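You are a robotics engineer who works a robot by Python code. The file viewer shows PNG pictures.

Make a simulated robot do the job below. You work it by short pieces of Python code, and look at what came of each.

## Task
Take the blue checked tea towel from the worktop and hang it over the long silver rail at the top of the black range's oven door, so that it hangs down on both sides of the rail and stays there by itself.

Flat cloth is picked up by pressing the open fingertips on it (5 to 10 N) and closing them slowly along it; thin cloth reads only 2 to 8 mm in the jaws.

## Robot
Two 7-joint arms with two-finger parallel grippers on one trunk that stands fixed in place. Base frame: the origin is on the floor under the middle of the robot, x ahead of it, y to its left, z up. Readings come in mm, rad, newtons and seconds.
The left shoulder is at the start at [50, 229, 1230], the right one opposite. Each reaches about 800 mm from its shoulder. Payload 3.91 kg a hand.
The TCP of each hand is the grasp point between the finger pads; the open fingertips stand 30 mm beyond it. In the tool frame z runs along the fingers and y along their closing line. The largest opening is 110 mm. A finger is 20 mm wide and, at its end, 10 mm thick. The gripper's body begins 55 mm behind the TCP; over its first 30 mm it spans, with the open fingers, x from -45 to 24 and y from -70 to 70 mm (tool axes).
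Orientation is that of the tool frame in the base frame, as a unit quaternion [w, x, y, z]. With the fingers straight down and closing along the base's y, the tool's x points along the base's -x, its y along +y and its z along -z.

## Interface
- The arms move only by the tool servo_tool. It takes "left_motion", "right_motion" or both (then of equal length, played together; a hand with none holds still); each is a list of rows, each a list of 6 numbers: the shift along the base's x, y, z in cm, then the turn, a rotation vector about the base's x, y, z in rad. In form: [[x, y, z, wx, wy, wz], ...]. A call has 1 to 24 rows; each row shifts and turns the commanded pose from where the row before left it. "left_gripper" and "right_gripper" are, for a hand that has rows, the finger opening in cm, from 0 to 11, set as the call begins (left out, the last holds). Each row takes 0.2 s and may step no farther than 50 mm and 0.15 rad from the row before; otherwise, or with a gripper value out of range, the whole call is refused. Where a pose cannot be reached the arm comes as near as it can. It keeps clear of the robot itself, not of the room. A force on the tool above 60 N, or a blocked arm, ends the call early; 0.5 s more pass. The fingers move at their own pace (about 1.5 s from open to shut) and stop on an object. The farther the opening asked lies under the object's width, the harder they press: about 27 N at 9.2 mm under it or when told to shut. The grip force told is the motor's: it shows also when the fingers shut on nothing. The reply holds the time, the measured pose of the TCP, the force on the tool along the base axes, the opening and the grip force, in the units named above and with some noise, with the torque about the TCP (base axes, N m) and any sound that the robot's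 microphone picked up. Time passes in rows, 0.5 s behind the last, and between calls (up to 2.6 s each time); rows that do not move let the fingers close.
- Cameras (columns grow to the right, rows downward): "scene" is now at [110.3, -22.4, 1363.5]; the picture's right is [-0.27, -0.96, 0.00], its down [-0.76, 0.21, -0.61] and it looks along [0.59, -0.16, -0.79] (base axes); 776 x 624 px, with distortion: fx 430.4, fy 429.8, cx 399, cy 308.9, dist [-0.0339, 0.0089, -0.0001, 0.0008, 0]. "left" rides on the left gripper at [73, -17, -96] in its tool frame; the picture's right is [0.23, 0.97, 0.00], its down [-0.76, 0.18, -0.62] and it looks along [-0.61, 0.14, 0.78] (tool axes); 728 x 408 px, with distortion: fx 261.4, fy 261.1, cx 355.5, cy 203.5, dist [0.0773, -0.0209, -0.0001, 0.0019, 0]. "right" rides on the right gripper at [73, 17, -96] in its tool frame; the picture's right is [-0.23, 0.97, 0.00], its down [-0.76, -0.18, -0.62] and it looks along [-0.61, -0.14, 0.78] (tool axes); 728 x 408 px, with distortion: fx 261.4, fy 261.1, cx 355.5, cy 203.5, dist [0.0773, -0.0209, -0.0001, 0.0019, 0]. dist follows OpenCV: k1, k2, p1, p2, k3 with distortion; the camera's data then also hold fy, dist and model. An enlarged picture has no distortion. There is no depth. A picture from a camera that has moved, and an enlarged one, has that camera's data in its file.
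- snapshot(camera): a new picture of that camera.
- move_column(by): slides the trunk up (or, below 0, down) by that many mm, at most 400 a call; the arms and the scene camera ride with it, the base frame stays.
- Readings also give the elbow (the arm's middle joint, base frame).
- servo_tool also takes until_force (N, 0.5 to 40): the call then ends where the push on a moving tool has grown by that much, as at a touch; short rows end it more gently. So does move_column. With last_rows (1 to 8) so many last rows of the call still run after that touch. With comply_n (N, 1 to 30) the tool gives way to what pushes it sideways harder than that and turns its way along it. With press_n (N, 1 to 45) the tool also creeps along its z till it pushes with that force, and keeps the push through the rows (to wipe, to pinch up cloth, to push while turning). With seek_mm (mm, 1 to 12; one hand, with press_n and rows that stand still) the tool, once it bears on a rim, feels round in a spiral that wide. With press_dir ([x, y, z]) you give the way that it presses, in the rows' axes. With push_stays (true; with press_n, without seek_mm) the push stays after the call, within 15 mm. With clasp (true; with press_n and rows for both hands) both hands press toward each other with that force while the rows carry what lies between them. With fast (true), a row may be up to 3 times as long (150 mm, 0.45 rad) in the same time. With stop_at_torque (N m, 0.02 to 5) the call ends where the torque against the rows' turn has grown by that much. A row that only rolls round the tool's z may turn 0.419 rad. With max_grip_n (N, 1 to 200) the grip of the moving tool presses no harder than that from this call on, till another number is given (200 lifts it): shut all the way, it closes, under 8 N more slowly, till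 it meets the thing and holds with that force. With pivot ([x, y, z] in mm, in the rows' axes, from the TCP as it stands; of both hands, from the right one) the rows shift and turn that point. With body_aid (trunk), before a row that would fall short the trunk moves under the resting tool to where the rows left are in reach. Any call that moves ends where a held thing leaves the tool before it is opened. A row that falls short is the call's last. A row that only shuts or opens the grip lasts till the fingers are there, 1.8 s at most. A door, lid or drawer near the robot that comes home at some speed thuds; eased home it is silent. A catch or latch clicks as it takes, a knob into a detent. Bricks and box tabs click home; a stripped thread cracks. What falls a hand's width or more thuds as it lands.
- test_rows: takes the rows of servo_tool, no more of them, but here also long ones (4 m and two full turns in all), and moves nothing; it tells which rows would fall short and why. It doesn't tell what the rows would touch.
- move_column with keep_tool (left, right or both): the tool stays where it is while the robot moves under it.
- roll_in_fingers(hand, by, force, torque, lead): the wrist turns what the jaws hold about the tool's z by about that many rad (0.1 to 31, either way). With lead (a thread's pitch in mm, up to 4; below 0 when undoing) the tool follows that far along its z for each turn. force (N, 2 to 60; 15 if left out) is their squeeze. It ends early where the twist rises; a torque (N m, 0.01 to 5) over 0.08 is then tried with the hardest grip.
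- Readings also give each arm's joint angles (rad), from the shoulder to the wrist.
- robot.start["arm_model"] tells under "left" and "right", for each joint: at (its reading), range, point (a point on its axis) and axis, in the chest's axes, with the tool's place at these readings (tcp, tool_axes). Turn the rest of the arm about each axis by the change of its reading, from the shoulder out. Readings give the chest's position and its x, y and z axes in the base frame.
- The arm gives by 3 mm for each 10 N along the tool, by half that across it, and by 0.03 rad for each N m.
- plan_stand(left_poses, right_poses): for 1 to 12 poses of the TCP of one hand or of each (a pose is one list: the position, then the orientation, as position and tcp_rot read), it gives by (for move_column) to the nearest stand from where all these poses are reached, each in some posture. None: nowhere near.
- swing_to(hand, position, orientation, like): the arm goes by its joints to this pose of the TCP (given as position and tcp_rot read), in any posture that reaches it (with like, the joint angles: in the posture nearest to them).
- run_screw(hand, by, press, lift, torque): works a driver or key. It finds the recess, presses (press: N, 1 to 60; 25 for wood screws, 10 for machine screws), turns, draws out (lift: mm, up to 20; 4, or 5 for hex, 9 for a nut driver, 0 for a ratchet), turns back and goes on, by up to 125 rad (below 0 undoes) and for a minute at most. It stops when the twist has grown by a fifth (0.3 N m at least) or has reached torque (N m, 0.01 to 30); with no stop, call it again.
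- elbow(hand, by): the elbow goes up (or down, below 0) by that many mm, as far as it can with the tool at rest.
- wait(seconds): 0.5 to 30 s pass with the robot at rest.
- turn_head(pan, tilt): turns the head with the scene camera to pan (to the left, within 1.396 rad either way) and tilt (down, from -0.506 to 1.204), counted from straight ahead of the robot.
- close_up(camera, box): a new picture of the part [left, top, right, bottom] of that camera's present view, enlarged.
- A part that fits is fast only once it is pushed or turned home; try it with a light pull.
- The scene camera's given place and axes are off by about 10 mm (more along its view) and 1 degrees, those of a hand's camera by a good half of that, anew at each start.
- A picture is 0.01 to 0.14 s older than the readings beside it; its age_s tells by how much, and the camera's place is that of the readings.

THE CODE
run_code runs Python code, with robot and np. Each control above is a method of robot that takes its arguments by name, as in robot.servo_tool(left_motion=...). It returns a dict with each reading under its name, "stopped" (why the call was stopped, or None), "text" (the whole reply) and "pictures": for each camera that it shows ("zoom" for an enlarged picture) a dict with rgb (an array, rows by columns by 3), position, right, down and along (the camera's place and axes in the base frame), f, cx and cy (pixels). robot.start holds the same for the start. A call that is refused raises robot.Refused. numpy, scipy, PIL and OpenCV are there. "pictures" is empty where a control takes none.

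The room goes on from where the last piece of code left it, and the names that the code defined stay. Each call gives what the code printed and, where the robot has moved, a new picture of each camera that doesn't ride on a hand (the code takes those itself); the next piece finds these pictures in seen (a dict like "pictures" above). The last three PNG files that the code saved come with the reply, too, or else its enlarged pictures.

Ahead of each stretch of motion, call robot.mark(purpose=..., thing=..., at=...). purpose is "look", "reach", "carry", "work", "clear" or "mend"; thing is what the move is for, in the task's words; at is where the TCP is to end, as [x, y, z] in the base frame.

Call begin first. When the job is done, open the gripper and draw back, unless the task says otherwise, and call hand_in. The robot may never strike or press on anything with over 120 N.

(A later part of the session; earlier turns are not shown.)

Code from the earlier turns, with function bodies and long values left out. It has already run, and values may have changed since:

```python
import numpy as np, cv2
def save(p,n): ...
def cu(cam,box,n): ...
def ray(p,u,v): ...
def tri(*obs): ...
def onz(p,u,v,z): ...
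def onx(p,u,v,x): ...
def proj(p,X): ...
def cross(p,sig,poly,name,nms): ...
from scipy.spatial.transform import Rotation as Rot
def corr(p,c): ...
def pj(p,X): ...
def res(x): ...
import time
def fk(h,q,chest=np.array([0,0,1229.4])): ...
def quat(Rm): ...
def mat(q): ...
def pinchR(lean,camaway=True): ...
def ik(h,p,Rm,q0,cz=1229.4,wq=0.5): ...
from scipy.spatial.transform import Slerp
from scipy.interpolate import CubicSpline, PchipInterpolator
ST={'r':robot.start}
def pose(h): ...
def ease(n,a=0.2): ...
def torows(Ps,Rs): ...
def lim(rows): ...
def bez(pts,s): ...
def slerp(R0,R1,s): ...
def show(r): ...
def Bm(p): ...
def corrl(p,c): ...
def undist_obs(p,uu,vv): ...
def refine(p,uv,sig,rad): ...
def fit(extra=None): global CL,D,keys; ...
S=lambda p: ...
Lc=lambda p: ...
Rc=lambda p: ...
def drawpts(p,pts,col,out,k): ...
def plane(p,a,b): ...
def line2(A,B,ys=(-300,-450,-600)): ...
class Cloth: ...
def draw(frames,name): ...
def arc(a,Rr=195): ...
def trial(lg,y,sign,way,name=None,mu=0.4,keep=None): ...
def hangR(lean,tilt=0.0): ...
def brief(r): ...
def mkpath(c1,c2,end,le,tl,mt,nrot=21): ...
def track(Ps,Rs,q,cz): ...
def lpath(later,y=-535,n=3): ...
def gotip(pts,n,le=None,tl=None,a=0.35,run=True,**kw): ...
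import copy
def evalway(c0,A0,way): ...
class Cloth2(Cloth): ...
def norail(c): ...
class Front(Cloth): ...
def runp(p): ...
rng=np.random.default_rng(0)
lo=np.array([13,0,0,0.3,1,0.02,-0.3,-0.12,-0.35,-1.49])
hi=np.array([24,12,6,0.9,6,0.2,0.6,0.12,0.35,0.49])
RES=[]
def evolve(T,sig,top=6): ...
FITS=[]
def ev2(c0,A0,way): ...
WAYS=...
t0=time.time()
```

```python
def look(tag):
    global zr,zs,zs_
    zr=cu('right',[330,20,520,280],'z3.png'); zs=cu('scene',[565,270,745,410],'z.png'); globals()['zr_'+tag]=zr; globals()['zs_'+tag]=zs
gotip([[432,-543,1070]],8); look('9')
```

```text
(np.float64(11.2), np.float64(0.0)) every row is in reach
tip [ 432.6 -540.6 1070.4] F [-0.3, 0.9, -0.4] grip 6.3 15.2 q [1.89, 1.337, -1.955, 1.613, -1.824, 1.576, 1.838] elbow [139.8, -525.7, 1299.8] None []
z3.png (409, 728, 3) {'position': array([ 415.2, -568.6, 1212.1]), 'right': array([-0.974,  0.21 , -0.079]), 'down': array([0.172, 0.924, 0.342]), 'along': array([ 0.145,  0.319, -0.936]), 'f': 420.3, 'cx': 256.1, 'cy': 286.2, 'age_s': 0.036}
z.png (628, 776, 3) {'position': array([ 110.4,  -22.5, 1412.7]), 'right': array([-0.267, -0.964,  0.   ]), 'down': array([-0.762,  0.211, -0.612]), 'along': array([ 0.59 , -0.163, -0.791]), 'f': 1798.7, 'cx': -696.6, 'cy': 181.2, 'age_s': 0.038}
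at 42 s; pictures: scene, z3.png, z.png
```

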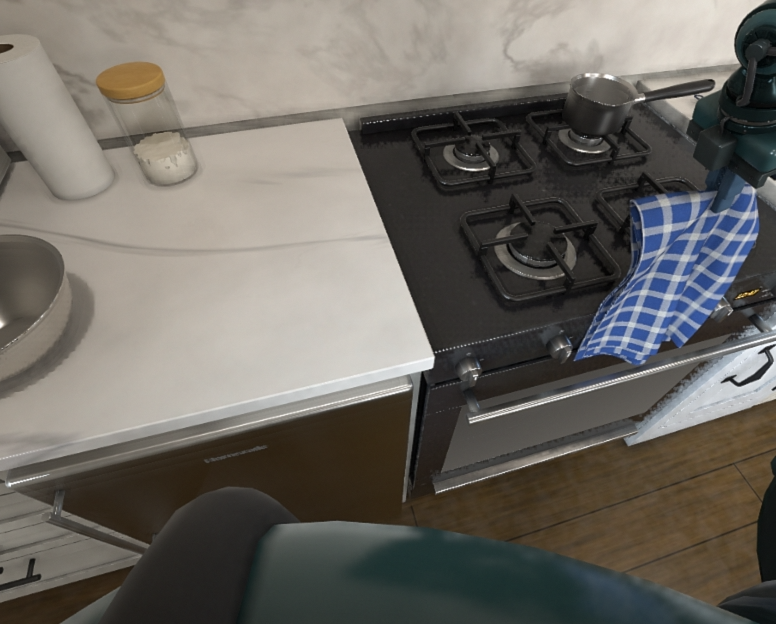

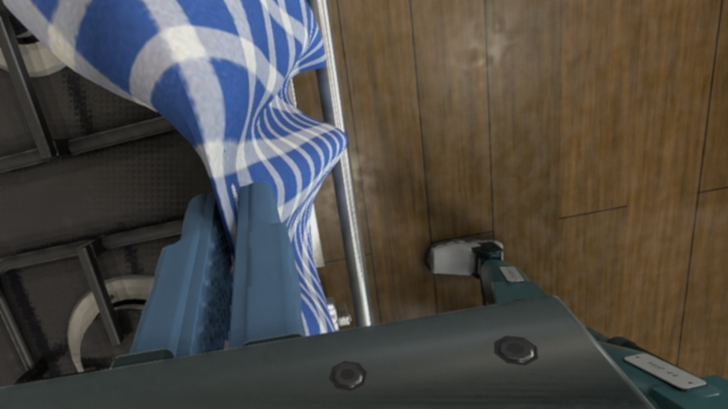

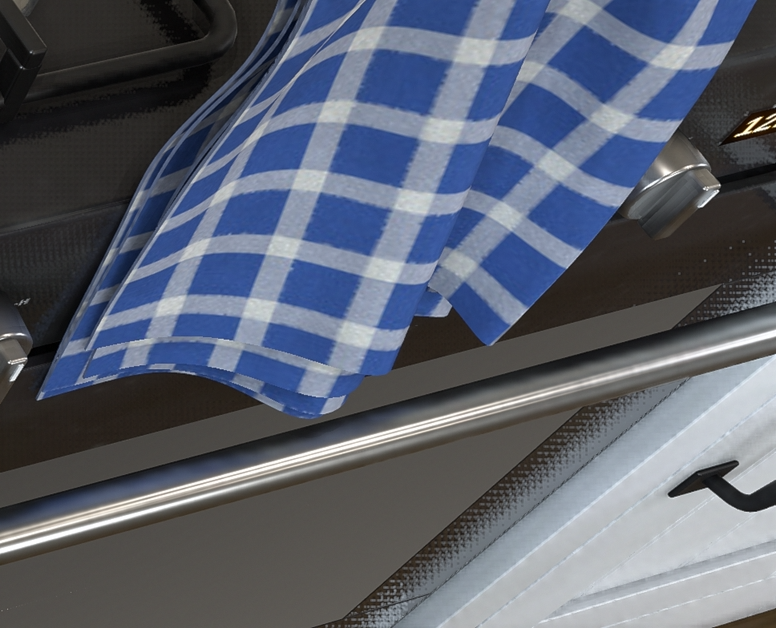

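```python
print('right corner',tri((S(zs),490,345),(Rc(zr),326,67)))
for uv in [(365,375),(385,374)]: print('front bulge',tri((S(zs),*uv),(Rc(zr),346,140)))
print('back bulge',onx(S(zs),312,418,372),onx(S(zs),312,418,378))
print('rail',[onz(Rc(zr),*uv,742) for uv in [(325,50),(345,190),(359,300)]])
print('left',onx(S(zs),37,400,416),onx(S(zs),88,352,405))
```

```text
right corner (array([ 370.6, -608.3,  798. ]), [0.3, 0.3])
front bulge (array([ 365.9, -543.8,  806.9]), [2.4, 2.4])
front bulge (array([ 364.2, -545.4,  812.6]), [0.3, 0.3])
back bulge [ 372.  -542.9  766.4] [ 378.  -555.4  750.8]
rail [array([ 364.4, -629.1,  742. ]), array([ 365.4, -491.3,  742. ]), array([ 368.3, -360.4,  742. ])]
left [ 416.  -445.7  752.1] [ 405.  -440.2  809.2]
at 42 s; pictures: none, as the robot has not moved
```

```python
def move(c,A,Bq,st=4.5,hold=2,cb=None):
    n=int(max(8,np.linalg.norm(np.subtract(Bq,A)[:3])/st))
    for t in list(ease(n,0.25)[1:])+[1]*hold:
        cc=np.array(A)*(1-t)+np.array(Bq)*t; c.step(c.tg(cc[:3],*cc[3:]),dt=0.06,its=5)
        if cb: cb(c)
ENS=[]
def add(p):
    e,c,A,H=runp(p); Bq=[432.6,-541,1070]+A[3:]; move(c,A,Bq,hold=5); h=c.x[c.I[-1]]
    e4=np.linalg.norm(h[0,:2]-[371,-608])+2*np.linalg.norm(h[:,:2]-[365,-545],axis=1).min()+np.linalg.norm(h[-1,:2]-[405,-440])+np.linalg.norm(h[:,:2]-[398,-585],axis=1).min()
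    ENS.append((e*2+e4,c,Bq,p))
t0=time.time()
for e,p in RES[:12]: add(p)
lo2=np.array([15,2,2,0.5,5,0.1,-0.3,-0.08,-0.25,-0.49]); hi2=np.array([23,14,8,1.0,9,0.5,0.3,0.08,0.1,1.49])
while time.time()-t0<150:
    try: add(lo2+rng.random(10)*(hi2-lo2))
    except Exception: pass
ENS.sort(key=lambda t:t[0])
for e,c,A,p in ENS[:8]: h=c.x[c.I[-1]]; print(round(e),p.round(2),h[::2,0].round(),h[[0,9,18],1].round())
```

```text
108 [13.    5.3   6.54  0.63  5.31  0.1   0.05  0.05 -0.16  0.95] [398. 397. 397. 388. 372. 376. 390. 397. 401. 408.] [-637. -541. -443.]
111 [13.13  8.56  4.3   0.69  4.06  0.03 -0.08  0.02 -0.07  0.47] [404. 398. 387. 371. 369. 388. 408. 415. 416. 416.] [-620. -528. -440.]
113 [15.73  5.1   8.85  0.67  5.67  0.08  0.22  0.08 -0.    0.85] [399. 390. 377. 366. 371. 391. 409. 414. 414. 414.] [-615. -524. -432.]
114 [14.07  5.71  5.56  0.65  4.94  0.11  0.12  0.03 -0.13  0.23] [400. 388. 373. 362. 371. 392. 410. 414. 413. 413.] [-609. -524. -432.]
117 [13.    7.08  6.17  0.64  4.38  0.09  0.08  0.05 -0.18  0.71] [398. 398. 400. 391. 375. 378. 393. 400. 403. 410.] [-637. -541. -443.]
117 [15.06  9.04  9.28  0.75  5.88  0.08  0.09  0.11 -0.18  0.75] [394. 381. 367. 357. 369. 391. 410. 414. 414. 414.] [-602. -521. -433.]
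117 [15.5   6.66  8.64  0.7   5.52  0.09  0.12  0.09 -0.14  1.02] [396. 384. 370. 360. 369. 390. 409. 414. 414. 414.] [-609. -523. -434.]
118 [14.78 12.28  2.2   0.63  4.23  0.12  0.1   0.04 -0.11  1.25] [395. 393. 392. 386. 375. 376. 390. 399. 403. 409.] [-642. -541. -442.]
at 42 s; pictures: none, as the robot has not moved
```

```python
SEL=[ENS[i][1:3] for i in (0,2,3,5,6,7)]
def ev3(c0,A0,way,rail):
    c=copy.deepcopy(c0); c.rail=rail; A=list(A0); rec={}
    def cb(c):
        for j in range(c.nu):
            p=c.x[c.I[-1,j]]
            if p[2]<760 and j not in rec: rec[j]=p[0]
    for x,dy,z,tl,ro,yw in way:
        Bq=[x,A0[1]+dy,z,A0[3]+tl,A0[4]+ro,A0[5]+yw]; move(c,A,Bq,cb=cb); A=Bq
    if rail:
        h=c.x[c.I[-1]]; return 'ok' if h[:,2].max()<735 and (c.x[c.x[:,2]<750][np.abs(c.x[c.x[:,2]<750][:,2]-742)<8][:,0]>367).all() else 'BAD(%d,%d)'%(h[:,0].min(),h[:,2].max())
    v=np.array([rec.get(j,999) for j in range(c.nu)]); return '%d/%d/%d'%(v[:3].min(),v[3:-3].min(),v[-3:].min())
WAYS={'down':[(425,0,985,0,0,0)],'fwd':[(400,0,985,0,0,0)],
'R35':[(432,-35,1060,0,0,0),(420,-35,985,0,0,0)],
'R35 back':[(460,-35,1065,0,0,0),(440,-35,985,0,0,0)],
'R55':[(440,-55,1060,0,0,0),(425,-55,985,0,0,0)],
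'R80':[(440,-80,1060,0,0,0),(425,-80,985,0,0,0)],
'R80 fwd':[(450,-80,1060,0,0,0),(405,-80,985,0,0,0)],
'R80 deep':[(540,-80,1030,0,0,0),(430,-80,1050,0,0,0),(410,-80,985,0,0,0)],
'R-along':[(425,-55,985,0,0,0)],'L-along':[(425,30,985,0,0,0)],
'deep':[(550,0,1010,0,0,0),(430,0,1045,0,0,0),(410,0,985,0,0,0)]}
t0=time.time()
for k,wy in WAYS.items(): print(k,[ev3(c,A,wy,False) for c,A in SEL],[ev3(c,A,wy+[(400,wy[-1][1],930,0,0,0)],True) for c,A in SEL],round(time.time()-t0))
```

```text
down ['389/360/401', '395/363/408', '399/364/409', '391/363/408', '392/364/408', '395/365/410'] ['BAD(338,768)', 'BAD(356,758)', 'BAD(348,757)', 'BAD(344,761)', 'BAD(345,760)', 'BAD(346,754)'] 11
fwd ['391/369/406', '391/364/408', '393/362/406', '384/365/408', '387/363/408', '391/363/409'] ['ok', 'BAD(352,758)', 'BAD(346,756)', 'BAD(346,765)', 'BAD(350,762)', 'BAD(350,761)'] 22
R35 ['409/362/399', '404/359/397', '404/362/401', '395/361/403', '404/361/400', '404/364/397'] ['BAD(372,758)', 'BAD(330,755)', 'BAD(354,755)', 'BAD(352,767)', 'BAD(348,760)', 'BAD(341,755)'] 38
R35 back ['398/355/390', '398/354/392', '401/356/392', '397/353/394', '397/354/395', '405/357/387'] ['BAD(344,757)', 'BAD(342,764)', 'BAD(345,755)', 'BAD(344,755)', 'BAD(338,759)', 'BAD(345,755)'] 58
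R55 ['408/357/385', '406/357/382', '409/363/389', '404/360/389', '408/359/380', '405/361/383'] ['BAD(339,757)', 'BAD(349,754)', 'BAD(328,757)', 'BAD(346,757)', 'BAD(350,764)', 'BAD(339,755)'] 86
R80 ['390/360/378', '382/360/387', '394/356/385', '395/358/388', '397/362/390', '398/353/383'] ['BAD(332,754)', 'BAD(346,759)', 'BAD(339,755)', 'BAD(340,756)', 'BAD(334,756)', 'BAD(356,753)'] 111
R80 fwd ['386/354/381', '380/359/384', '386/356/385', '385/358/384', '387/360/389', '382/351/384'] ['BAD(305,753)', 'BAD(336,754)', 'BAD(325,755)', 'BAD(347,754)', 'BAD(340,755)', 'BAD(331,755)'] 133
R80 deep ['402/345/381', '390/363/390', '389/376/999', '389/366/392', '389/364/393', '405/345/381'] ['BAD(346,757)', 'BAD(340,755)', 'BAD(340,757)', 'ok', 'BAD(334,755)', 'BAD(334,753)'] 160
R-along ['388/361/404', '397/359/402', '402/361/406', '393/360/403', '396/360/404', '397/362/403'] ['BAD(348,754)', 'BAD(351,755)', 'BAD(348,755)', 'BAD(337,760)', 'BAD(347,756)', 'BAD(346,756)'] 168
L-along ['397/358/398', '393/365/408', '393/365/408', '389/366/408', '391/365/408', '395/367/409'] ['BAD(348,761)', 'BAD(346,762)', 'BAD(350,758)', 'BAD(353,759)', 'BAD(350,759)', 'BAD(347,771)'] 179
deep ['408/364/409', '398/364/408', '397/366/408', '392/365/408', '393/365/409', '409/365/403'] ['BAD(349,758)', 'BAD(352,759)', 'BAD(348,760)', 'BAD(352,757)', 'BAD(356,773)', 'BAD(349,763)'] 212
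at 42 s; pictures: none, as the robot has not moved
```

```python
def gotip2(pts,n,le,tl,yaw,a=0.35,run=True,purpose='carry',**kw):
    pr,Rr=pose('right'); t0_=pr+30*Rr[:,2]; s=ease(n,a)
    tips=bez([t0_]+pts,s); Rs=slerp(Rr,Rot.from_rotvec([0,0,np.radians(yaw)]).as_matrix()@hangR(np.radians(le),np.radians(tl)),s)
    Pr=tips-30*Rs[:,:,2]; rows=torows(Pr,Rs); t=robot.test_rows(right_motion=rows)['text']; print(lim(rows),t)
    if run and 'every row' in t:
        robot.mark(purpose=purpose,thing='blue checked tea towel',at=[float(v) for v in Pr[-1]])
        brief(robot.servo_tool(right_motion=rows,**kw))
gotip2([[416,-542,1066],[410,-542,1040]],7,19,0,14); look('10')
```

```text
(np.float64(9.6), np.float64(0.052)) every row is in reach
tip [ 410.5 -543.1 1039.8] F [-0.5, -0.6, -0.5] grip 6.3 15.2 q [1.847, 1.463, -1.972, 1.749, -1.895, 1.464, 1.646] elbow [102.6, -535.8, 1286.6] None []
z3.png (409, 728, 3) {'position': array([ 401.5, -573. , 1181.5]), 'right': array([-0.997, -0.025, -0.068]), 'down': array([-0.046,  0.938,  0.344]), 'along': array([ 0.055,  0.346, -0.937]), 'f': 420.3, 'cx': 256.1, 'cy': 286.2, 'age_s': 0.028}
z.png (628, 776, 3) {'position': array([ 110.3,  -22.5, 1412.7]), 'right': array([-0.267, -0.964, -0.   ]), 'down': array([-0.762,  0.211, -0.612]), 'along': array([ 0.59 , -0.163, -0.791]), 'f': 1798.7, 'cx': -696.6, 'cy': 181.2, 'age_s': 0.031}
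at 44 s; pictures: scene, z3.png, z.png
```

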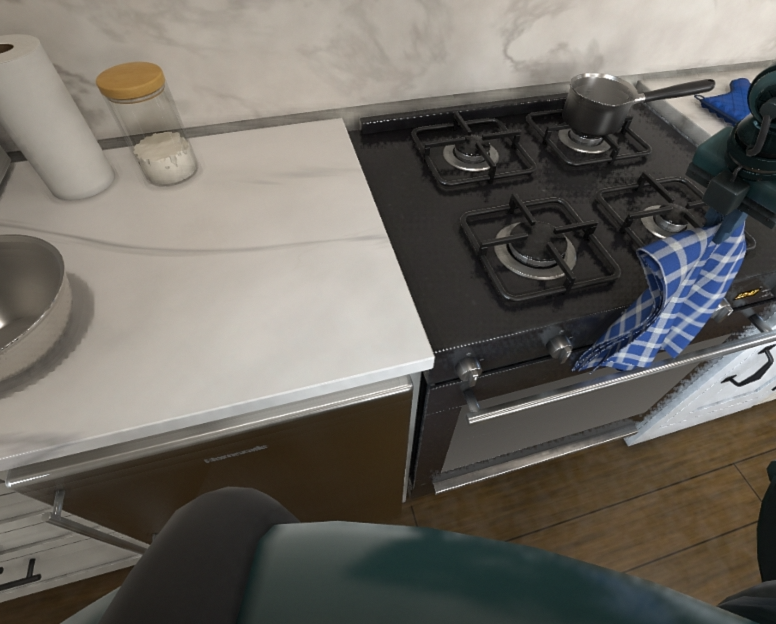

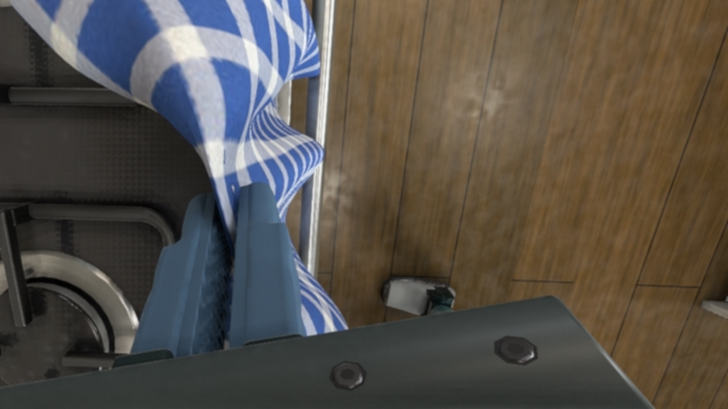

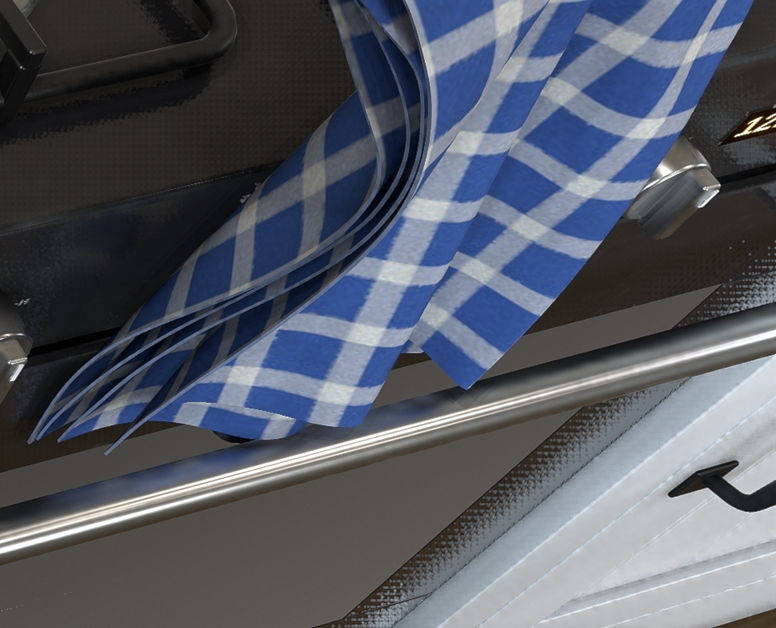

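```python
print('right corner',tri((S(zs),467,388),(Rc(zr),320,74)))
for uv in [(345,427),(362,425)]: print('front bulge',tri((S(zs),*uv),(Rc(zr),324,155)))
print('rail',[onz(Rc(zr),*uv,742) for uv in [(326,20),(316,130),(308,240)]])
for nm,uv,zz in (('L1',(107,453),(765,775,785)),('L2',(60,440),(740,750)),('L4',(29,441),(720,730))): print(nm,[onz(S(zs),*uv,z_) for z_ in zz])
zq=cu('scene',[565,330,685,400],'z.png'); zq2=cu('right',[370,30,480,190],'z3.png')
```

```text
right corner (array([ 367.7, -615.9,  765.3]), [0.0, 0.0])
front bulge (array([ 360.8, -547.6,  774.2]), [1.0, 1.0])
front bulge (array([ 359.4, -548.8,  780.2]), [1.1, 1.1])
rail [array([ 363.9, -662. ,  742. ]), array([ 366.7, -569.4,  742. ]), array([ 367.9, -459.2,  742. ])]
L1 [array([ 380.3, -452.3,  765. ]), array([ 376.3, -445.7,  775. ]), array([ 372.3, -439.1,  785. ])]
L2 [array([ 401. , -452.7,  740. ]), array([ 396.9, -446.3,  750. ])]
L4 [array([ 412.4, -451.9,  720. ]), array([ 408.3, -445.8,  730. ])]
z.png (628, 776, 3) {'position': array([ 110.3,  -22.5, 1412.7]), 'right': array([-0.267, -0.964, -0.   ]), 'down': array([-0.762,  0.211, -0.612]), 'along': array([ 0.59 , -0.163, -0.791]), 'f': 2711.4, 'cx': -1049.9, 'cy': -44.3, 'age_s': 0.031}
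z3.png (409, 728, 3) {'position': array([ 401.5, -573.1, 1181.5]), 'right': array([-0.997, -0.024, -0.068]), 'down': array([-0.046,  0.938,  0.344]), 'along': array([ 0.055,  0.346, -0.937]), 'f': 687.1, 'cx': 185.0, 'cy': 443.5, 'age_s': 0.028}
at 44 s; pictures: z.png, z3.png
```

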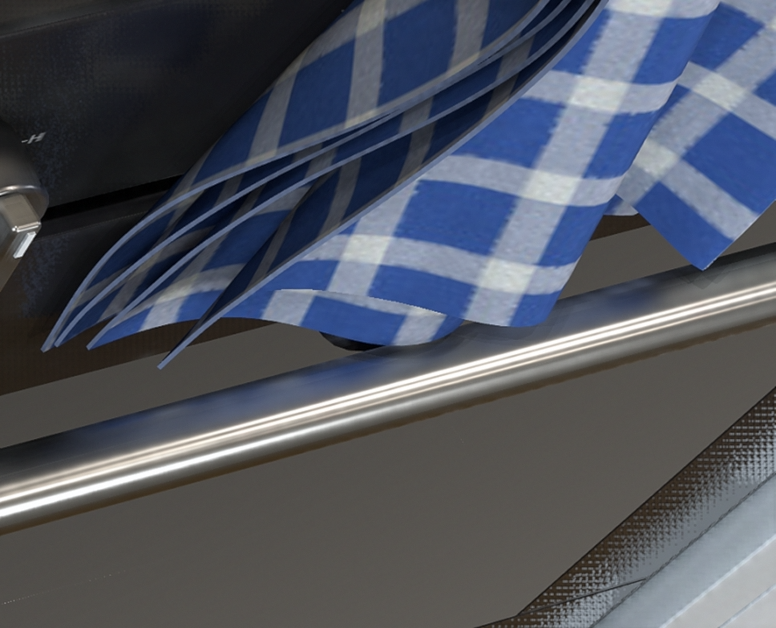

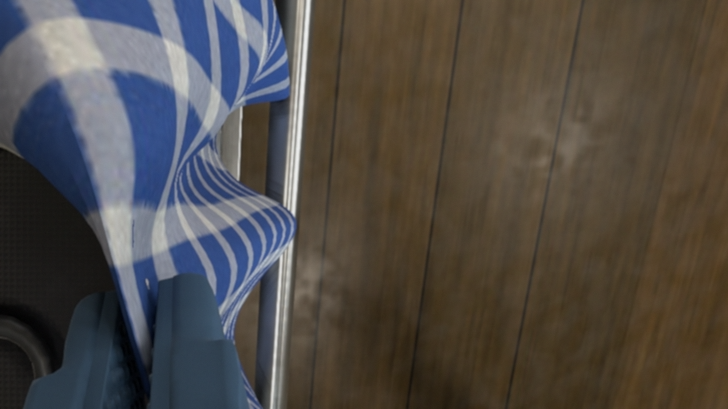

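```python
SEL2=[]
for i in (0,2,3,5,6,7):
    c=copy.deepcopy(ENS[i][1]); A=ENS[i][2]; Bq=[410.5,-543,1040,A[3],A[4],A[5]+0.24]; move(c,A,Bq,st=3,hold=12); SEL2.append((c,Bq)); h=c.x[c.I[-1]]; print(h[::2,0].round(),h[[0,9,18],2].round())
def dyn(c0,A,steps,tau=0.12,T=0.2,dt=0.015,rail=False,extra=0.4):
    c=copy.deepcopy(c0); c.rail=rail; c.v*=0; rec={}; W=np.vstack([[0,0,0],np.cumsum(steps,0)]).astype(float); tt=np.arange(len(W))*T; cur=np.zeros(3)
    for t in np.arange(dt,tt[-1]+extra,dt):
        aim=np.array([np.interp(t,tt,W[:,k]) for k in range(3)]); cur+=(aim-cur)*(1-np.exp(-dt/tau))
        c.step(c.tg(np.array(A[:3])+cur,*A[3:]),dt=dt,damp=1.0,its=4)
        for j in range(c.nu):
            p=c.x[c.I[-1,j]]
            if p[2]<754 and j not in rec: rec[j]=p[0]
        if not rail and len(rec)==c.nu: break
    v=np.array([rec.get(j,999) for j in range(c.nu)]); return '%d/%d/%d'%(v[:3].min(),v[3:-3].min(),v[-3:].min())
PR={'slow down':[(0,0,-6)]*8,'slow fwd':[(-5,0,-5)]*9,'45deg':[(-34,0,-34)]*2,'fwd-first':[(-45,0,-18),(-20,0,-45),(0,0,-20)],'fwd-first2':[(-48,0,-8),(-10,0,-48),(0,0,-20)],
'fast45':[(-70,0,-70)],'fast60':[(-90,0,-55),(0,0,-30)],'fast70':[(-110,0,-45),(20,0,-50)],'backswing':[(25,0,0),(-45,0,-18),(-30,0,-40),(0,0,-20)],'back-down':[(25,0,-10),(0,0,-48)]}
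t0=time.time()
for k,st in PR.items(): print(k,[dyn(c,A,st) for c,A in SEL2],round(time.time()-t0))
```

```text
[401. 388. 372. 358. 358. 379. 401. 410. 410. 409.] [761. 779. 775.]
[398. 386. 373. 363. 370. 391. 409. 409. 408. 395.] [760. 778. 778.]
[402. 388. 373. 362. 370. 391. 409. 410. 404. 397.] [766. 778. 773.]
[395. 382. 369. 361. 371. 392. 409. 409. 409. 409.] [759. 777. 780.]
[397. 384. 370. 361. 370. 391. 409. 410. 410. 400.] [760. 777. 779.]
[397. 384. 370. 358. 362. 381. 401. 411. 411. 411.] [763. 779. 776.]
slow down ['388/357/407', '383/363/394', '386/361/397', '380/359/408', '380/361/400', '383/359/410'] 6
slow fwd ['377/340/377', '373/350/372', '373/347/363', '372/342/392', '371/346/378', '375/343/397'] 12
45deg ['389/356/409', '387/365/398', '388/360/404', '384/361/409', '385/364/404', '385/358/410'] 14
fwd-first ['389/351/404', '387/361/385', '382/351/401', '385/354/405', '385/359/393', '384/351/404'] 17
fwd-first2 ['384/344/393', '380/353/374', '375/341/391', '380/342/398', '379/350/382', '376/340/395'] 19
fast45 ['389/361/408', '387/369/403', '389/366/406', '385/366/408', '385/368/407', '385/363/410'] 21
fast60 ['390/361/409', '388/370/403', '390/366/408', '385/368/409', '386/369/409', '386/364/410'] 23
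fast70 ['391/362/409', '389/371/392', '391/366/406', '387/368/407', '387/370/400', '387/365/408'] 25
backswing ['406/365/409', '396/372/408', '401/369/410', '394/371/408', '394/372/408', '397/367/410'] 31
back-down ['392/361/408', '388/359/400', '391/361/405', '385/360/407', '386/360/402', '387/362/408'] 35
at 44 s; pictures: none, as the robot has not moved
```

```python
PR={'A':[(25,0,0),(-45,0,-18),(-30,0,-40),(0,0,-20)],
'B':[(45,0,0),(-40,0,-28),(-30,0,-38),(0,0,-20)],
'C':[(45,0,0),(-48,0,-10),(-30,0,-38),(0,0,-30)],
'D':[(45,0,0),(-48,0,0),(-20,0,-45),(0,0,-30)],
'E':[(40,0,0),(0,0,0),(-40,0,-28),(-30,0,-38),(0,0,-20)],
'F':[(45,0,0),(-20,0,-45),(-35,0,-30)],
'G':[(30,0,0),(30,0,0),(-45,0,-15),(-35,0,-35),(-10,0,-30)],
'H':[(45,0,8),(-48,0,-5),(-25,0,-42),(0,0,-40)],
'I fast':[(50,0,0),(-75,0,-40),(-10,0,-45)],
'J fast':[(50,0,0),(-70,0,-15),(-15,0,-70)],
'K':[(30,0,0),(-48,0,-8),(-10,0,-48),(0,0,-25)]}
t0=time.time()
for k,st in PR.items(): print(k,[dyn(c,A,st) for c,A in SEL2[:4]],[dyn(c,A,st,tau=0.22) for c,A in SEL2[1:3]],[dyn(c,A,st,tau=0.05) for c,A in SEL2[1:3]],round(time.time()-t0))
```

```text
A ['406/365/409', '396/372/408', '401/369/410', '394/371/408'] ['394/369/406', '396/365/409'] ['397/374/408', '405/373/410'] 10
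B ['408/364/408', '397/363/408', '406/365/409', '395/363/409'] ['398/365/408', '405/367/409'] ['396/362/408', '402/364/408'] 20
C ['408/366/409', '405/368/408', '409/370/410', '405/368/408'] ['403/369/407', '409/371/409'] ['405/369/408', '408/367/409'] 33
D ['408/362/409', '406/368/408', '409/367/408', '407/367/408'] ['403/368/408', '409/370/409'] ['406/369/405', '408/366/407'] 43
E ['405/366/409', '392/364/408', '399/366/409', '394/365/408'] ['396/364/408', '403/366/409'] ['391/364/409', '397/365/409'] 53
F ['403/356/404', '393/355/405', '400/356/405', '390/356/403'] ['395/359/407', '401/359/407'] ['393/353/400', '397/356/403'] 58
G ['404/366/409', '390/364/408', '398/365/410', '390/365/408'] ['392/364/408', '400/365/409'] ['386/364/409', '396/365/410'] 67
H ['408/361/409', '405/368/408', '409/368/407', '406/367/408'] ['400/369/408', '406/368/406'] ['406/368/404', '409/368/407'] 75
I fast ['405/368/409', '394/365/407', '401/369/408', '391/366/409'] ['395/368/408', '402/370/408'] ['393/365/408', '397/367/408'] 79
J fast ['407/370/409', '404/370/408', '408/372/409', '403/369/408'] ['403/369/408', '409/372/409'] ['402/370/408', '409/369/410'] 84
K ['407/365/409', '401/371/406', '404/368/410', '400/369/408'] ['396/368/405', '397/364/408'] ['406/373/403', '409/371/410'] 88
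at 44 s; pictures: none, as the robot has not moved
```

```python
rows=[[3.6,0,0,0,0,0],[-4.7,0,-1.5,0,0,0],[-2.7,0,-4.0,0,0,0],[0,0,-2.5,0,0,0]]
t=robot.test_rows(right_motion=rows)['text']; print(t)
if 'every row' in t:
    pr,Rr=pose('right'); robot.mark(purpose='carry',thing='blue checked tea towel',at=[float(v) for v in pr+[-38,0,-80]])
    brief(robot.servo_tool(right_motion=rows))
    zq2=cu('right',[300,0,520,260],'z3.png'); zq=cu('scene',[565,290,745,430],'z.png')
```

```text
every row is in reach
tip [ 374.7 -540.6  959. ] F [0.8, 0.6, -0.7] grip 6.3 15.0 q [1.703, 1.515, -2.077, 1.808, -2.004, 1.25, 1.754] elbow [87.7, -537.2, 1275.9] None []
z3.png (409, 728, 3) {'position': array([ 364.9, -572. , 1101.1]), 'right': array([-0.997, -0.027, -0.07 ]), 'down': array([-0.049,  0.938,  0.342]), 'along': array([ 0.057,  0.345, -0.937]), 'f': 423.2, 'cx': 279.6, 'cy': 317.5, 'age_s': 0.036}
z.png (628, 776, 3) {'position': array([ 110.4,  -22.5, 1414.3]), 'right': array([-0.267, -0.964,  0.   ]), 'down': array([-0.762,  0.211, -0.612]), 'along': array([ 0.59 , -0.163, -0.791]), 'f': 1797.1, 'cx': -695.9, 'cy': 95.9, 'age_s': 0.04}
at 46 s; pictures: scene, z3.png, z.png
```

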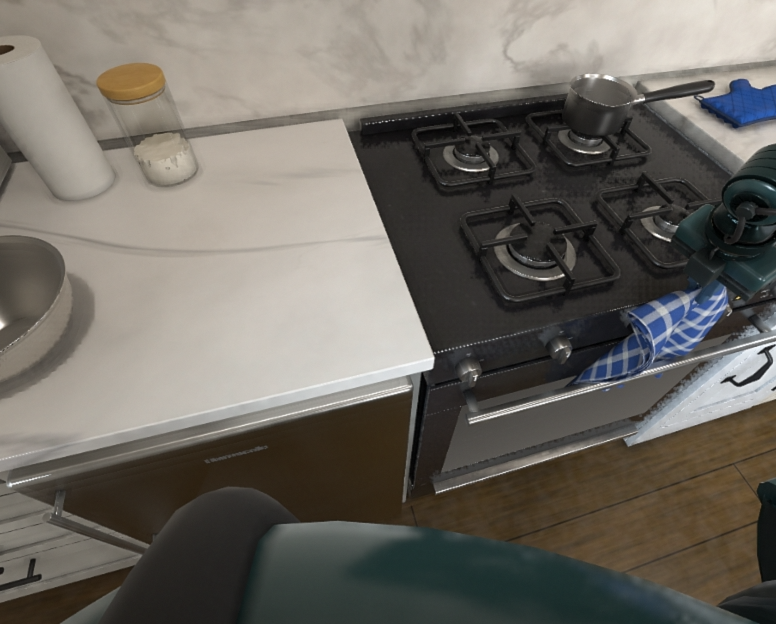

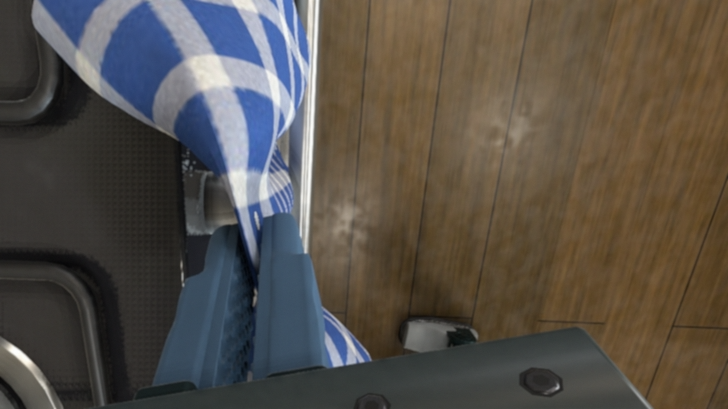

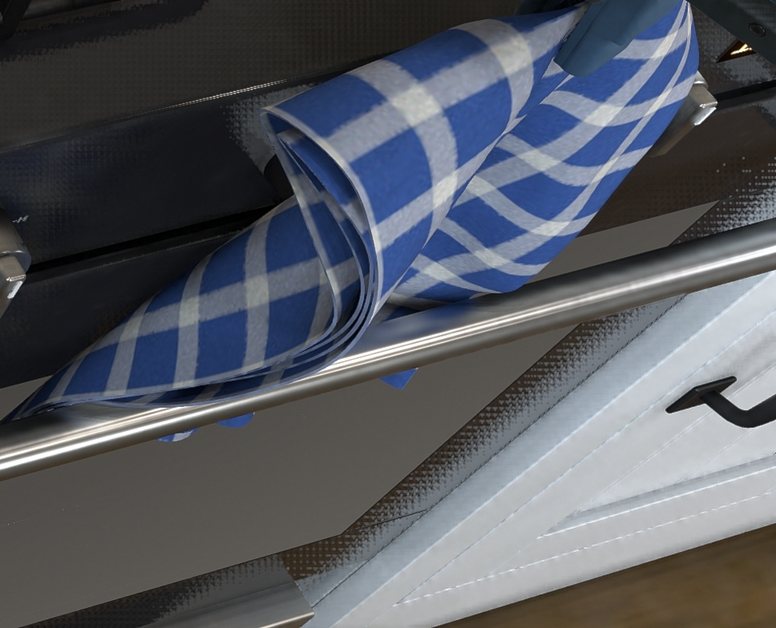

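```python
def arcpath(wp,n,a=0.2):
    pr,Rr=pose('right'); t0_=pr+30*Rr[:,2]
    Pw=np.array([t0_]+[[x,y,z] for x,y,z,le,tl,yw in wp]); Rw=[Rr]+[Rot.from_rotvec([0,0,np.radians(yw)]).as_matrix()@hangR(np.radians(le),np.radians(tl)) for x,y,z,le,tl,yw in wp]
    d=np.r_[0,np.cumsum(np.linalg.norm(np.diff(Pw,axis=0),axis=1))]; s=np.minimum(ease(n,a)*d[-1],d[-1])
    tips=CubicSpline(d,Pw,bc_type='natural')(s); Rs=Slerp(d,Rot.from_matrix(Rw))(s).as_matrix(); Pr=tips-30*Rs[:,:,2]
    return tips,Pr,Rs,torows(Pr,Rs)
XZ=[(350,890),(290,858),(245,805),(234,755),(246,700),(275,660)]
for les,tls in (([19,19,19,19,19,19],[5,12,18,22,25,25]),([17,14,10,8,5,5],[5,10,12,15,15,15]),([19,19,19,19,19,19],[0,0,0,0,0,0]),([15,10,5,0,0,0],[3,6,8,10,10,10]),([15,10,5,0,-5,-5],[5,12,20,28,35,40]),([19,22,25,28,30,30],[8,20,32,45,55,60])):
    wp=[(x,-541,z,le,tl,yw) for (x,z),le,tl,yw in zip(XZ,les,tls,[4,0,0,0,0,0])]
    tips,Pr,Rs,rows=arcpath(wp,22); print(les,tls,lim(rows),robot.test_rows(right_motion=rows)['text'][:200])
    o=track(Pr,Rs,np.array(ST['r']['right_joint angles']),1278); print(o[[10,16,22]].round(2))
```

```text
[19, 19, 19, 19, 19, 19] [5, 12, 18, 22, 25, 25] (np.float64(22.5), np.float64(0.055)) every row is in reach
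[[ 1.46  1.68 -2.33  1.95 -2.55  0.79  2.47  0.  ]
 [-0.72  0.66  0.2   1.65 -2.86  0.65  1.83  0.  ]
 [-0.4   0.44  0.24  1.29 -2.86  0.54  1.49  0.  ]]
[17, 14, 10, 8, 5, 5] [5, 10, 12, 15, 15, 15] (np.float64(22.2), np.float64(0.055)) every row is in reach
[[ 1.48  1.7  -2.29  1.89 -2.28  0.74  2.19  0.  ]
 [ 0.7   1.42 -1.96  1.56 -2.86  0.25  2.92  0.01]
 [ 0.66  1.15 -1.98  1.19 -2.78  0.1   2.95  0.  ]]
[19, 19, 19, 19, 19, 19] [0, 0, 0, 0, 0, 0] (np.float64(21.5), np.float64(0.048)) every row is in reach
[[ 1.46  1.55 -2.26  1.86 -2.22  0.98  2.22  0.  ]
 [ 1.13  1.25 -2.37  1.58 -2.42  0.64  2.63  0.  ]
 [ 0.96  0.96 -2.36  1.2  -2.22  0.47  2.6   0.  ]]
[15, 10, 5, 0, 0, 0] [3, 6, 8, 10, 10, 10] (np.float64(21.9), np.float64(0.054)) every row is in reach
[[ 1.5   1.68 -2.27  1.82 -2.04  0.77  1.98  0.  ]
 [ 1.19  1.36 -2.51  1.47 -1.69  0.09  1.86  0.  ]
 [ 0.64  1.14 -1.9   1.1  -1.09  0.18  1.22  0.  ]]
[15, 10, 5, 0, -5, -5] [5, 12, 20, 28, 35, 40] (np.float64(22.5), np.float64(0.067)) every row is in reach
[[ 1.5   1.76 -2.31  1.87 -2.2   0.62  2.08  0.  ]
 [ 0.99  1.32 -2.57  1.42 -1.46 -0.53  1.66  0.  ]
 [ 0.62  0.96 -2.48  0.91 -1.42 -0.83  1.96  0.  ]]
[19, 22, 25, 28, 30, 30] [8, 20, 32, 45, 55, 60] (np.float64(23.3), np.float64(0.095)) every row is in reach
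[[ 1.65  1.74 -2.57  1.99 -2.86  0.78  2.71  6.55]
 [-0.61  0.14  0.52  1.5  -2.86  0.08  1.37  0.01]
 [-0.34  0.22  0.38  0.93 -2.86 -0.39  1.44  0.  ]]
at 46 s; pictures: scene
```

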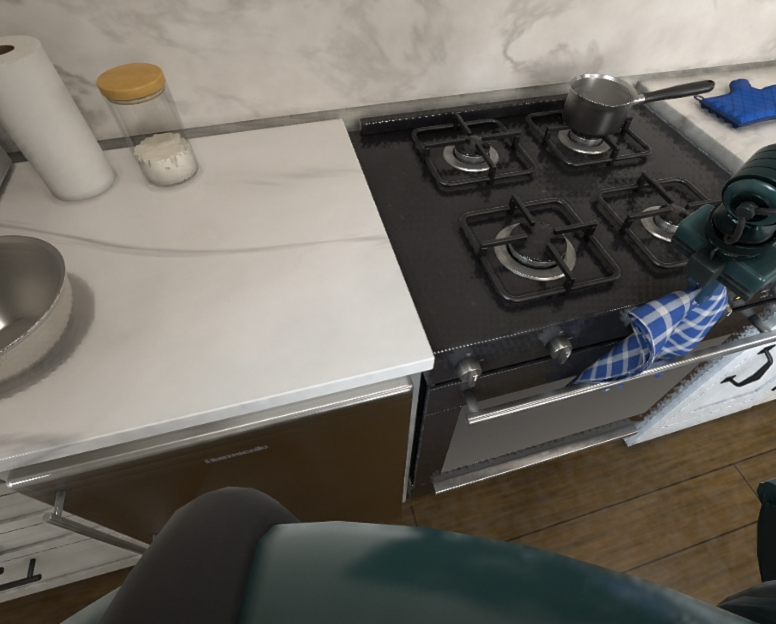

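```python
wp=[(352,-541,892,16,4,3),(305,-541,860,12,10,0),(262,-541,828,8,16,0)]
tips,Pr,Rs,rows=arcpath(wp,13,0.25); t=robot.test_rows(right_motion=rows)['text']; print(lim(rows),t)
if 'every row' in t:
    robot.mark(purpose='carry',thing='blue checked tea towel',at=[float(v) for v in Pr[-1]])
    brief(robot.servo_tool(right_motion=rows))
    pr9=robot.snapshot(camera='right')['pictures']['right']; save(pr9,'r1.png'); zq=cu('scene',[540,310,740,470],'z.png')
```

```text
(np.float64(19.9), np.float64(0.054)) every row is in reach
tip [ 260.  -543.7  827.9] F [0.4, 0.1, -1.1] grip 6.2 16.0 q [1.285, 1.714, -2.222, 1.841, -2.33, 0.476, 2.243] elbow [21.6, -537.4, 1279.4] None []
z.png (628, 776, 3) {'position': array([ 110.3,  -22.5, 1414.1]), 'right': array([-0.267, -0.964,  0.   ]), 'down': array([-0.762,  0.211, -0.612]), 'along': array([ 0.59 , -0.163, -0.791]), 'f': 1618.7, 'cx': -532.0, 'cy': 2.4, 'age_s': 0.023}
at 50 s; pictures: scene, r1.png, z.png
```

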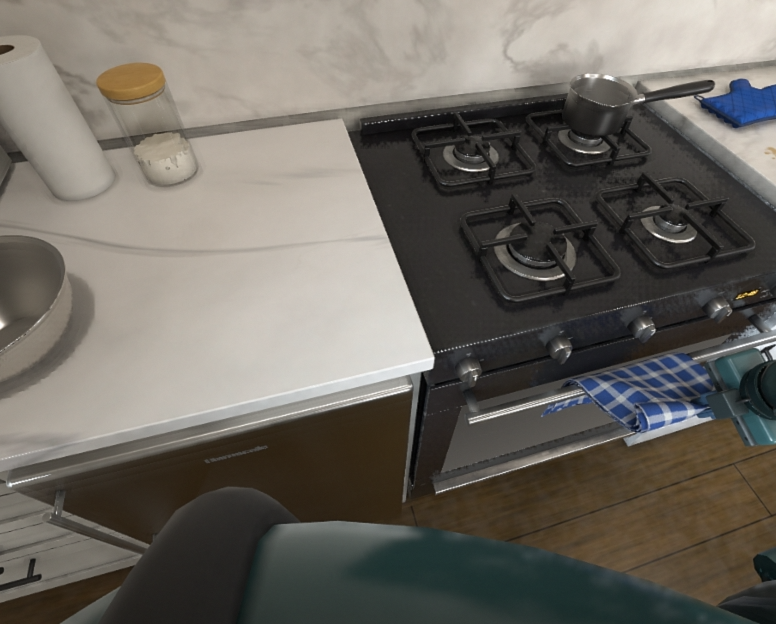

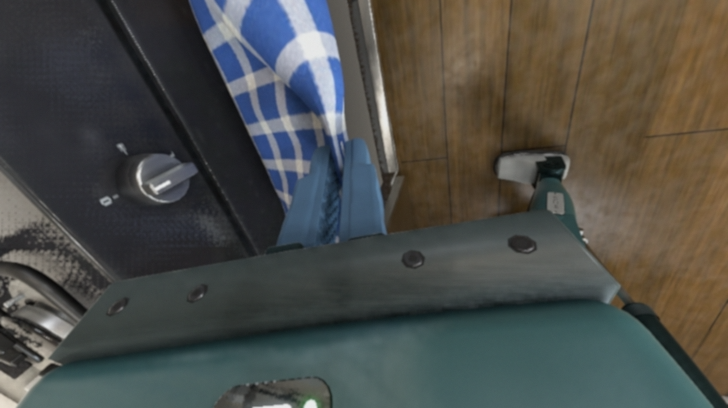

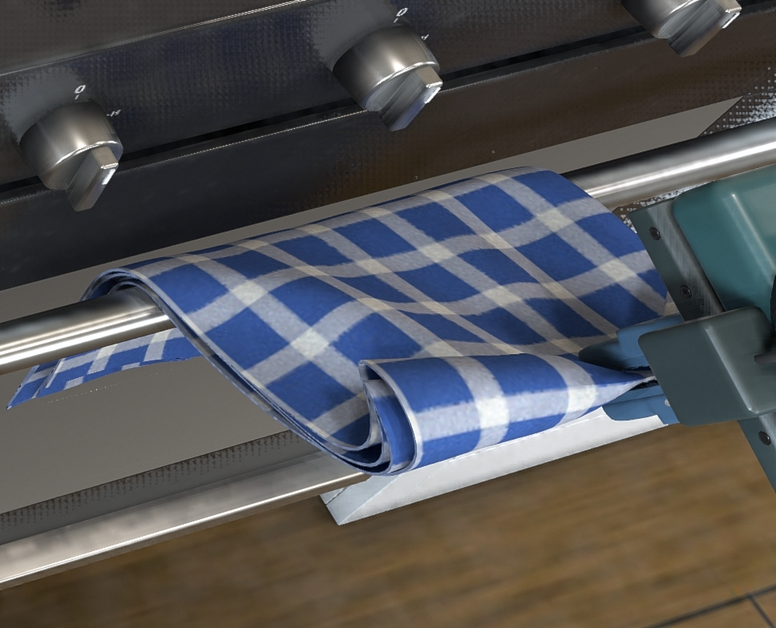

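```python
for uv in [(8,408),(22,385),(190,358)]: print(uv,[onx(S(zq),*uv,x) for x in (380,392)])
print('edges on rail',onz(S(zq),120,275,757),onz(S(zq),550,172,757))
for les,tls in (([4,0,-2,-3],[22,29,36,40]),([4,0,0,0],[18,22,26,30]),([8,8,8,8],[22,30,38,42])):
    wp=[(x,-543,z,le,tl,0) for (x,z),le,tl in zip([(237,780),(234,735),(252,688),(284,652)],les,tls)]
    tips,Pr,Rs,rows=arcpath(wp,13,0.25); print(les,tls,lim(rows),robot.test_rows(right_motion=rows)['text'][:200])
    o=track(Pr,Rs,np.array(ST['r']['right_joint angles']),1278); print(o[[3,6,9,13]].round(2))
```

```text
(8, 408) [array([ 380. , -406.7,  617.8]), array([ 392. , -424.5,  580.6])]
(22, 385) [array([ 380. , -405.5,  646.8]), array([ 392. , -423.3,  610.9])]
(190, 358) [array([ 380. , -514.3,  617.4]), array([ 392. , -537.2,  580.1])]
edges on rail [ 379.7 -419.4  757. ] [ 374.8 -647.2  757. ]
[4, 0, -2, -3] [22, 29, 36, 40] (np.float64(21.1), np.float64(0.063)) right hand would fall short: row 5, 6, 7, 8, 9, 10, 11, 12 (row 5: joint 3, 5 at its end (1 is at the shoulder); short by 22.0 mm and 0.052 rad; another posture of the arm reaches the last pose; with 
[[ 1.32  1.69 -2.38  1.78 -2.52  0.3   2.44  0.  ]
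 [-0.89  1.29 -0.18  1.54 -2.86  0.04  2.58  0.02]
 [-0.49  1.07 -0.48  1.19 -2.86 -0.21  2.42  0.  ]
 [-0.2   0.94 -0.71  0.88 -2.86 -0.37  2.4   0.  ]]
[4, 0, 0, 0] [18, 22, 26, 30] (np.float64(20.7), np.float64(0.044)) every row is in reach
[[ 1.27  1.68 -2.31  1.78 -2.4   0.34  2.33  0.  ]
 [-0.54  1.45 -0.63  1.55 -2.82  0.07  2.72  0.01]
 [-0.26  1.22 -0.84  1.28 -2.86 -0.03  2.63  0.  ]
 [-0.07  1.06 -0.95  1.03 -2.86 -0.13  2.57  0.  ]]
[8, 8, 8, 8] [22, 30, 38, 42] (np.float64(21.2), np.float64(0.062)) right hand would fall short: row 4, 5, 6, 7, 8, 9, 10, 11, 12 (row 4: joint 3, 5 at its end (1 is at the shoulder); short by 6.0 mm and 0.017 rad; another posture of the arm reaches the last pose; wit
[[ 1.35  1.69 -2.41  1.8  -2.64  0.35  2.56  0.  ]
 [-0.93  1.11 -0.01  1.62 -2.86  0.25  2.4   0.01]
 [-0.63  0.84 -0.11  1.3  -2.86  0.02  2.13  0.  ]
 [-0.39  0.76 -0.25  1.03 -2.86 -0.13  2.08  0.  ]]
at 50 s; pictures: scene
```

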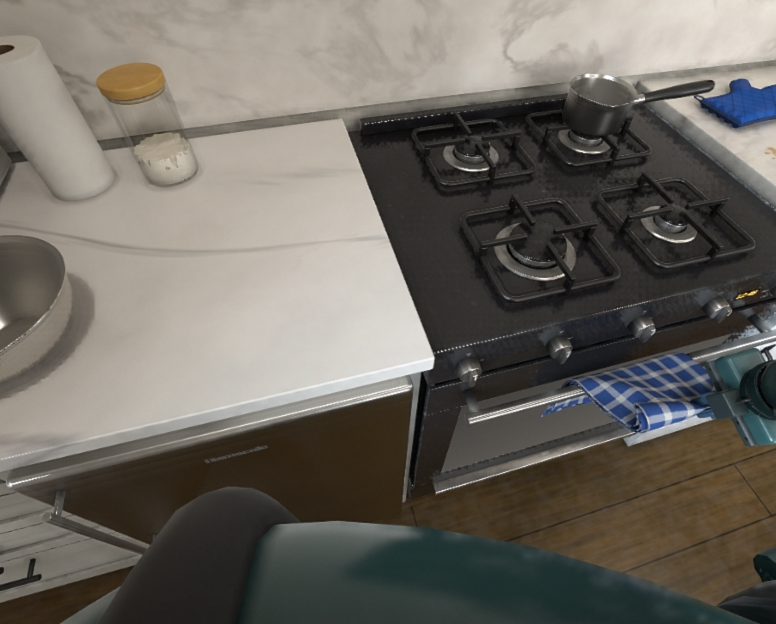

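```python
q_=np.array(ST['r']['right_joint angles'])
for les,tls in (([8,10,12,14],[14,12,10,10]),([6,6,8,8],[13,10,8,8]),([2,-4,-8,-10],[16,18,22,26]),([0,-8,-12,-14],[16,20,28,34])):
    wp=[(x,-543,z,le,tl,0) for (x,z),le,tl in zip([(239,782),(236,738),(250,696),(274,664)],les,tls)]
    tips,Pr,Rs,rows=arcpath(wp,13,0.25); print(les,tls,lim(rows),robot.test_rows(right_motion=rows)['text'][:200])
    o=track(Pr,Rs,q_,1278); print(o[[3,6,9,13]].round(2),np.abs(np.diff(o[:,:7],axis=0)).sum(0).round(2))
```

```text
[8, 10, 12, 14] [14, 12, 10, 10] (np.float64(18.6), np.float64(0.02)) every row is in reach
[[ 1.27  1.66 -2.29  1.8  -2.41  0.42  2.35  0.  ]
 [ 1.12  1.47 -2.34  1.66 -2.71  0.35  2.78  0.  ]
 [ 0.96  1.24 -2.29  1.46 -2.75  0.34  2.97  0.  ]
 [ 0.88  1.08 -2.27  1.26 -2.7   0.33  3.    0.  ]] [0.4  0.64 0.23 0.58 0.54 0.15 0.78]
[6, 6, 8, 8] [13, 10, 8, 8] (np.float64(18.5), np.float64(0.024)) every row is in reach
[[ 1.26  1.66 -2.27  1.79 -2.33  0.41  2.27  0.  ]
 [ 1.14  1.47 -2.34  1.62 -2.41  0.29  2.48  0.  ]
 [ 0.98  1.25 -2.29  1.41 -2.43  0.25  2.64  0.  ]
 [ 0.94  1.07 -2.37  1.2  -2.3   0.16  2.64  0.  ]] [0.34 0.65 0.24 0.64 0.29 0.32 0.43]
[2, -4, -8, -10] [16, 18, 22, 26] (np.float64(18.7), np.float64(0.046)) every row is in reach
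[[ 1.25  1.68 -2.27  1.77 -2.27  0.34  2.2   0.  ]
 [ 1.28  1.47 -2.57  1.54 -2.2  -0.03  2.28  0.02]
 [ 0.94  1.22 -2.48  1.22 -2.02 -0.39  2.3   0.  ]
 [ 0.75  1.04 -2.44  0.94 -1.96 -0.58  2.39  0.  ]] [0.75 0.68 0.48 0.91 0.5  1.05 0.4 ]
[0, -8, -12, -14] [16, 20, 28, 34] (np.float64(19.0), np.float64(0.065)) every row is in reach
[[ 1.23  1.68 -2.25  1.76 -2.2   0.33  2.13  0.  ]
 [ 0.4   1.51 -1.62  1.49 -0.15  0.12  0.15  0.05]
 [ 0.04  1.28 -1.27  1.13  0.33  0.4  -0.42  0.  ]
 [ 0.08  1.05 -1.24  0.77  0.31  0.61 -0.47  0.  ]] [1.29 0.67 1.18 1.07 2.67 0.9  2.7 ]
at 50 s; pictures: scene
```

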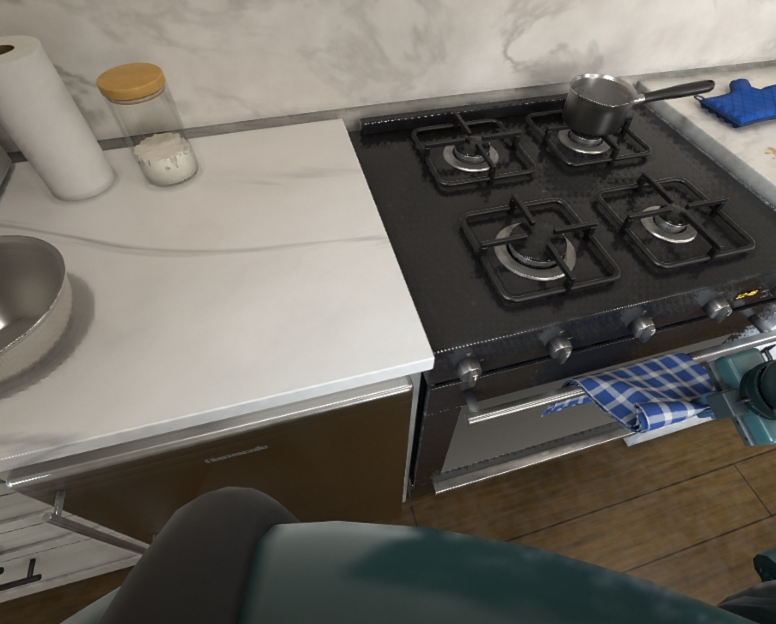

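```python
wp=[(x,-543,z,le,tl,0) for (x,z),le,tl in zip([(244,782),(243,740),(254,703),(270,678)],[7,7,8,8],[13,11,9,8])]
tips,Pr,Rs,rows=arcpath(wp,11,0.25); t=robot.test_rows(right_motion=rows)['text']; print(lim(rows),t)
if 'every row' in t:
    robot.mark(purpose='carry',thing='blue checked tea towel',at=[float(v) for v in Pr[-1]])
    brief(robot.servo_tool(right_motion=rows))
    pr9=robot.snapshot(camera='right')['pictures']['right']; save(pr9,'r1.png'); zq=cu('scene',[520,330,720,490],'z.png')
```

```text
(np.float64(19.4), np.float64(0.022)) every row is in reach
tip [ 269.8 -541.7  680.3] F [0.1, -0.2, -1.0] grip 6.3 15.6 q [0.789, 1.182, -2.053, 1.281, -2.22, 0.272, 2.384] elbow [137.1, -506.6, 1178.2] None []
z.png (628, 776, 3) {'position': array([ 110.3,  -22.4, 1413.6]), 'right': array([-0.267, -0.964,  0.   ]), 'down': array([-0.762,  0.211, -0.612]), 'along': array([ 0.59 , -0.163, -0.791]), 'f': 1622.7, 'cx': -457.4, 'cy': -74.5, 'age_s': 0.028}
at 53 s; pictures: scene, r1.png, z.png
```

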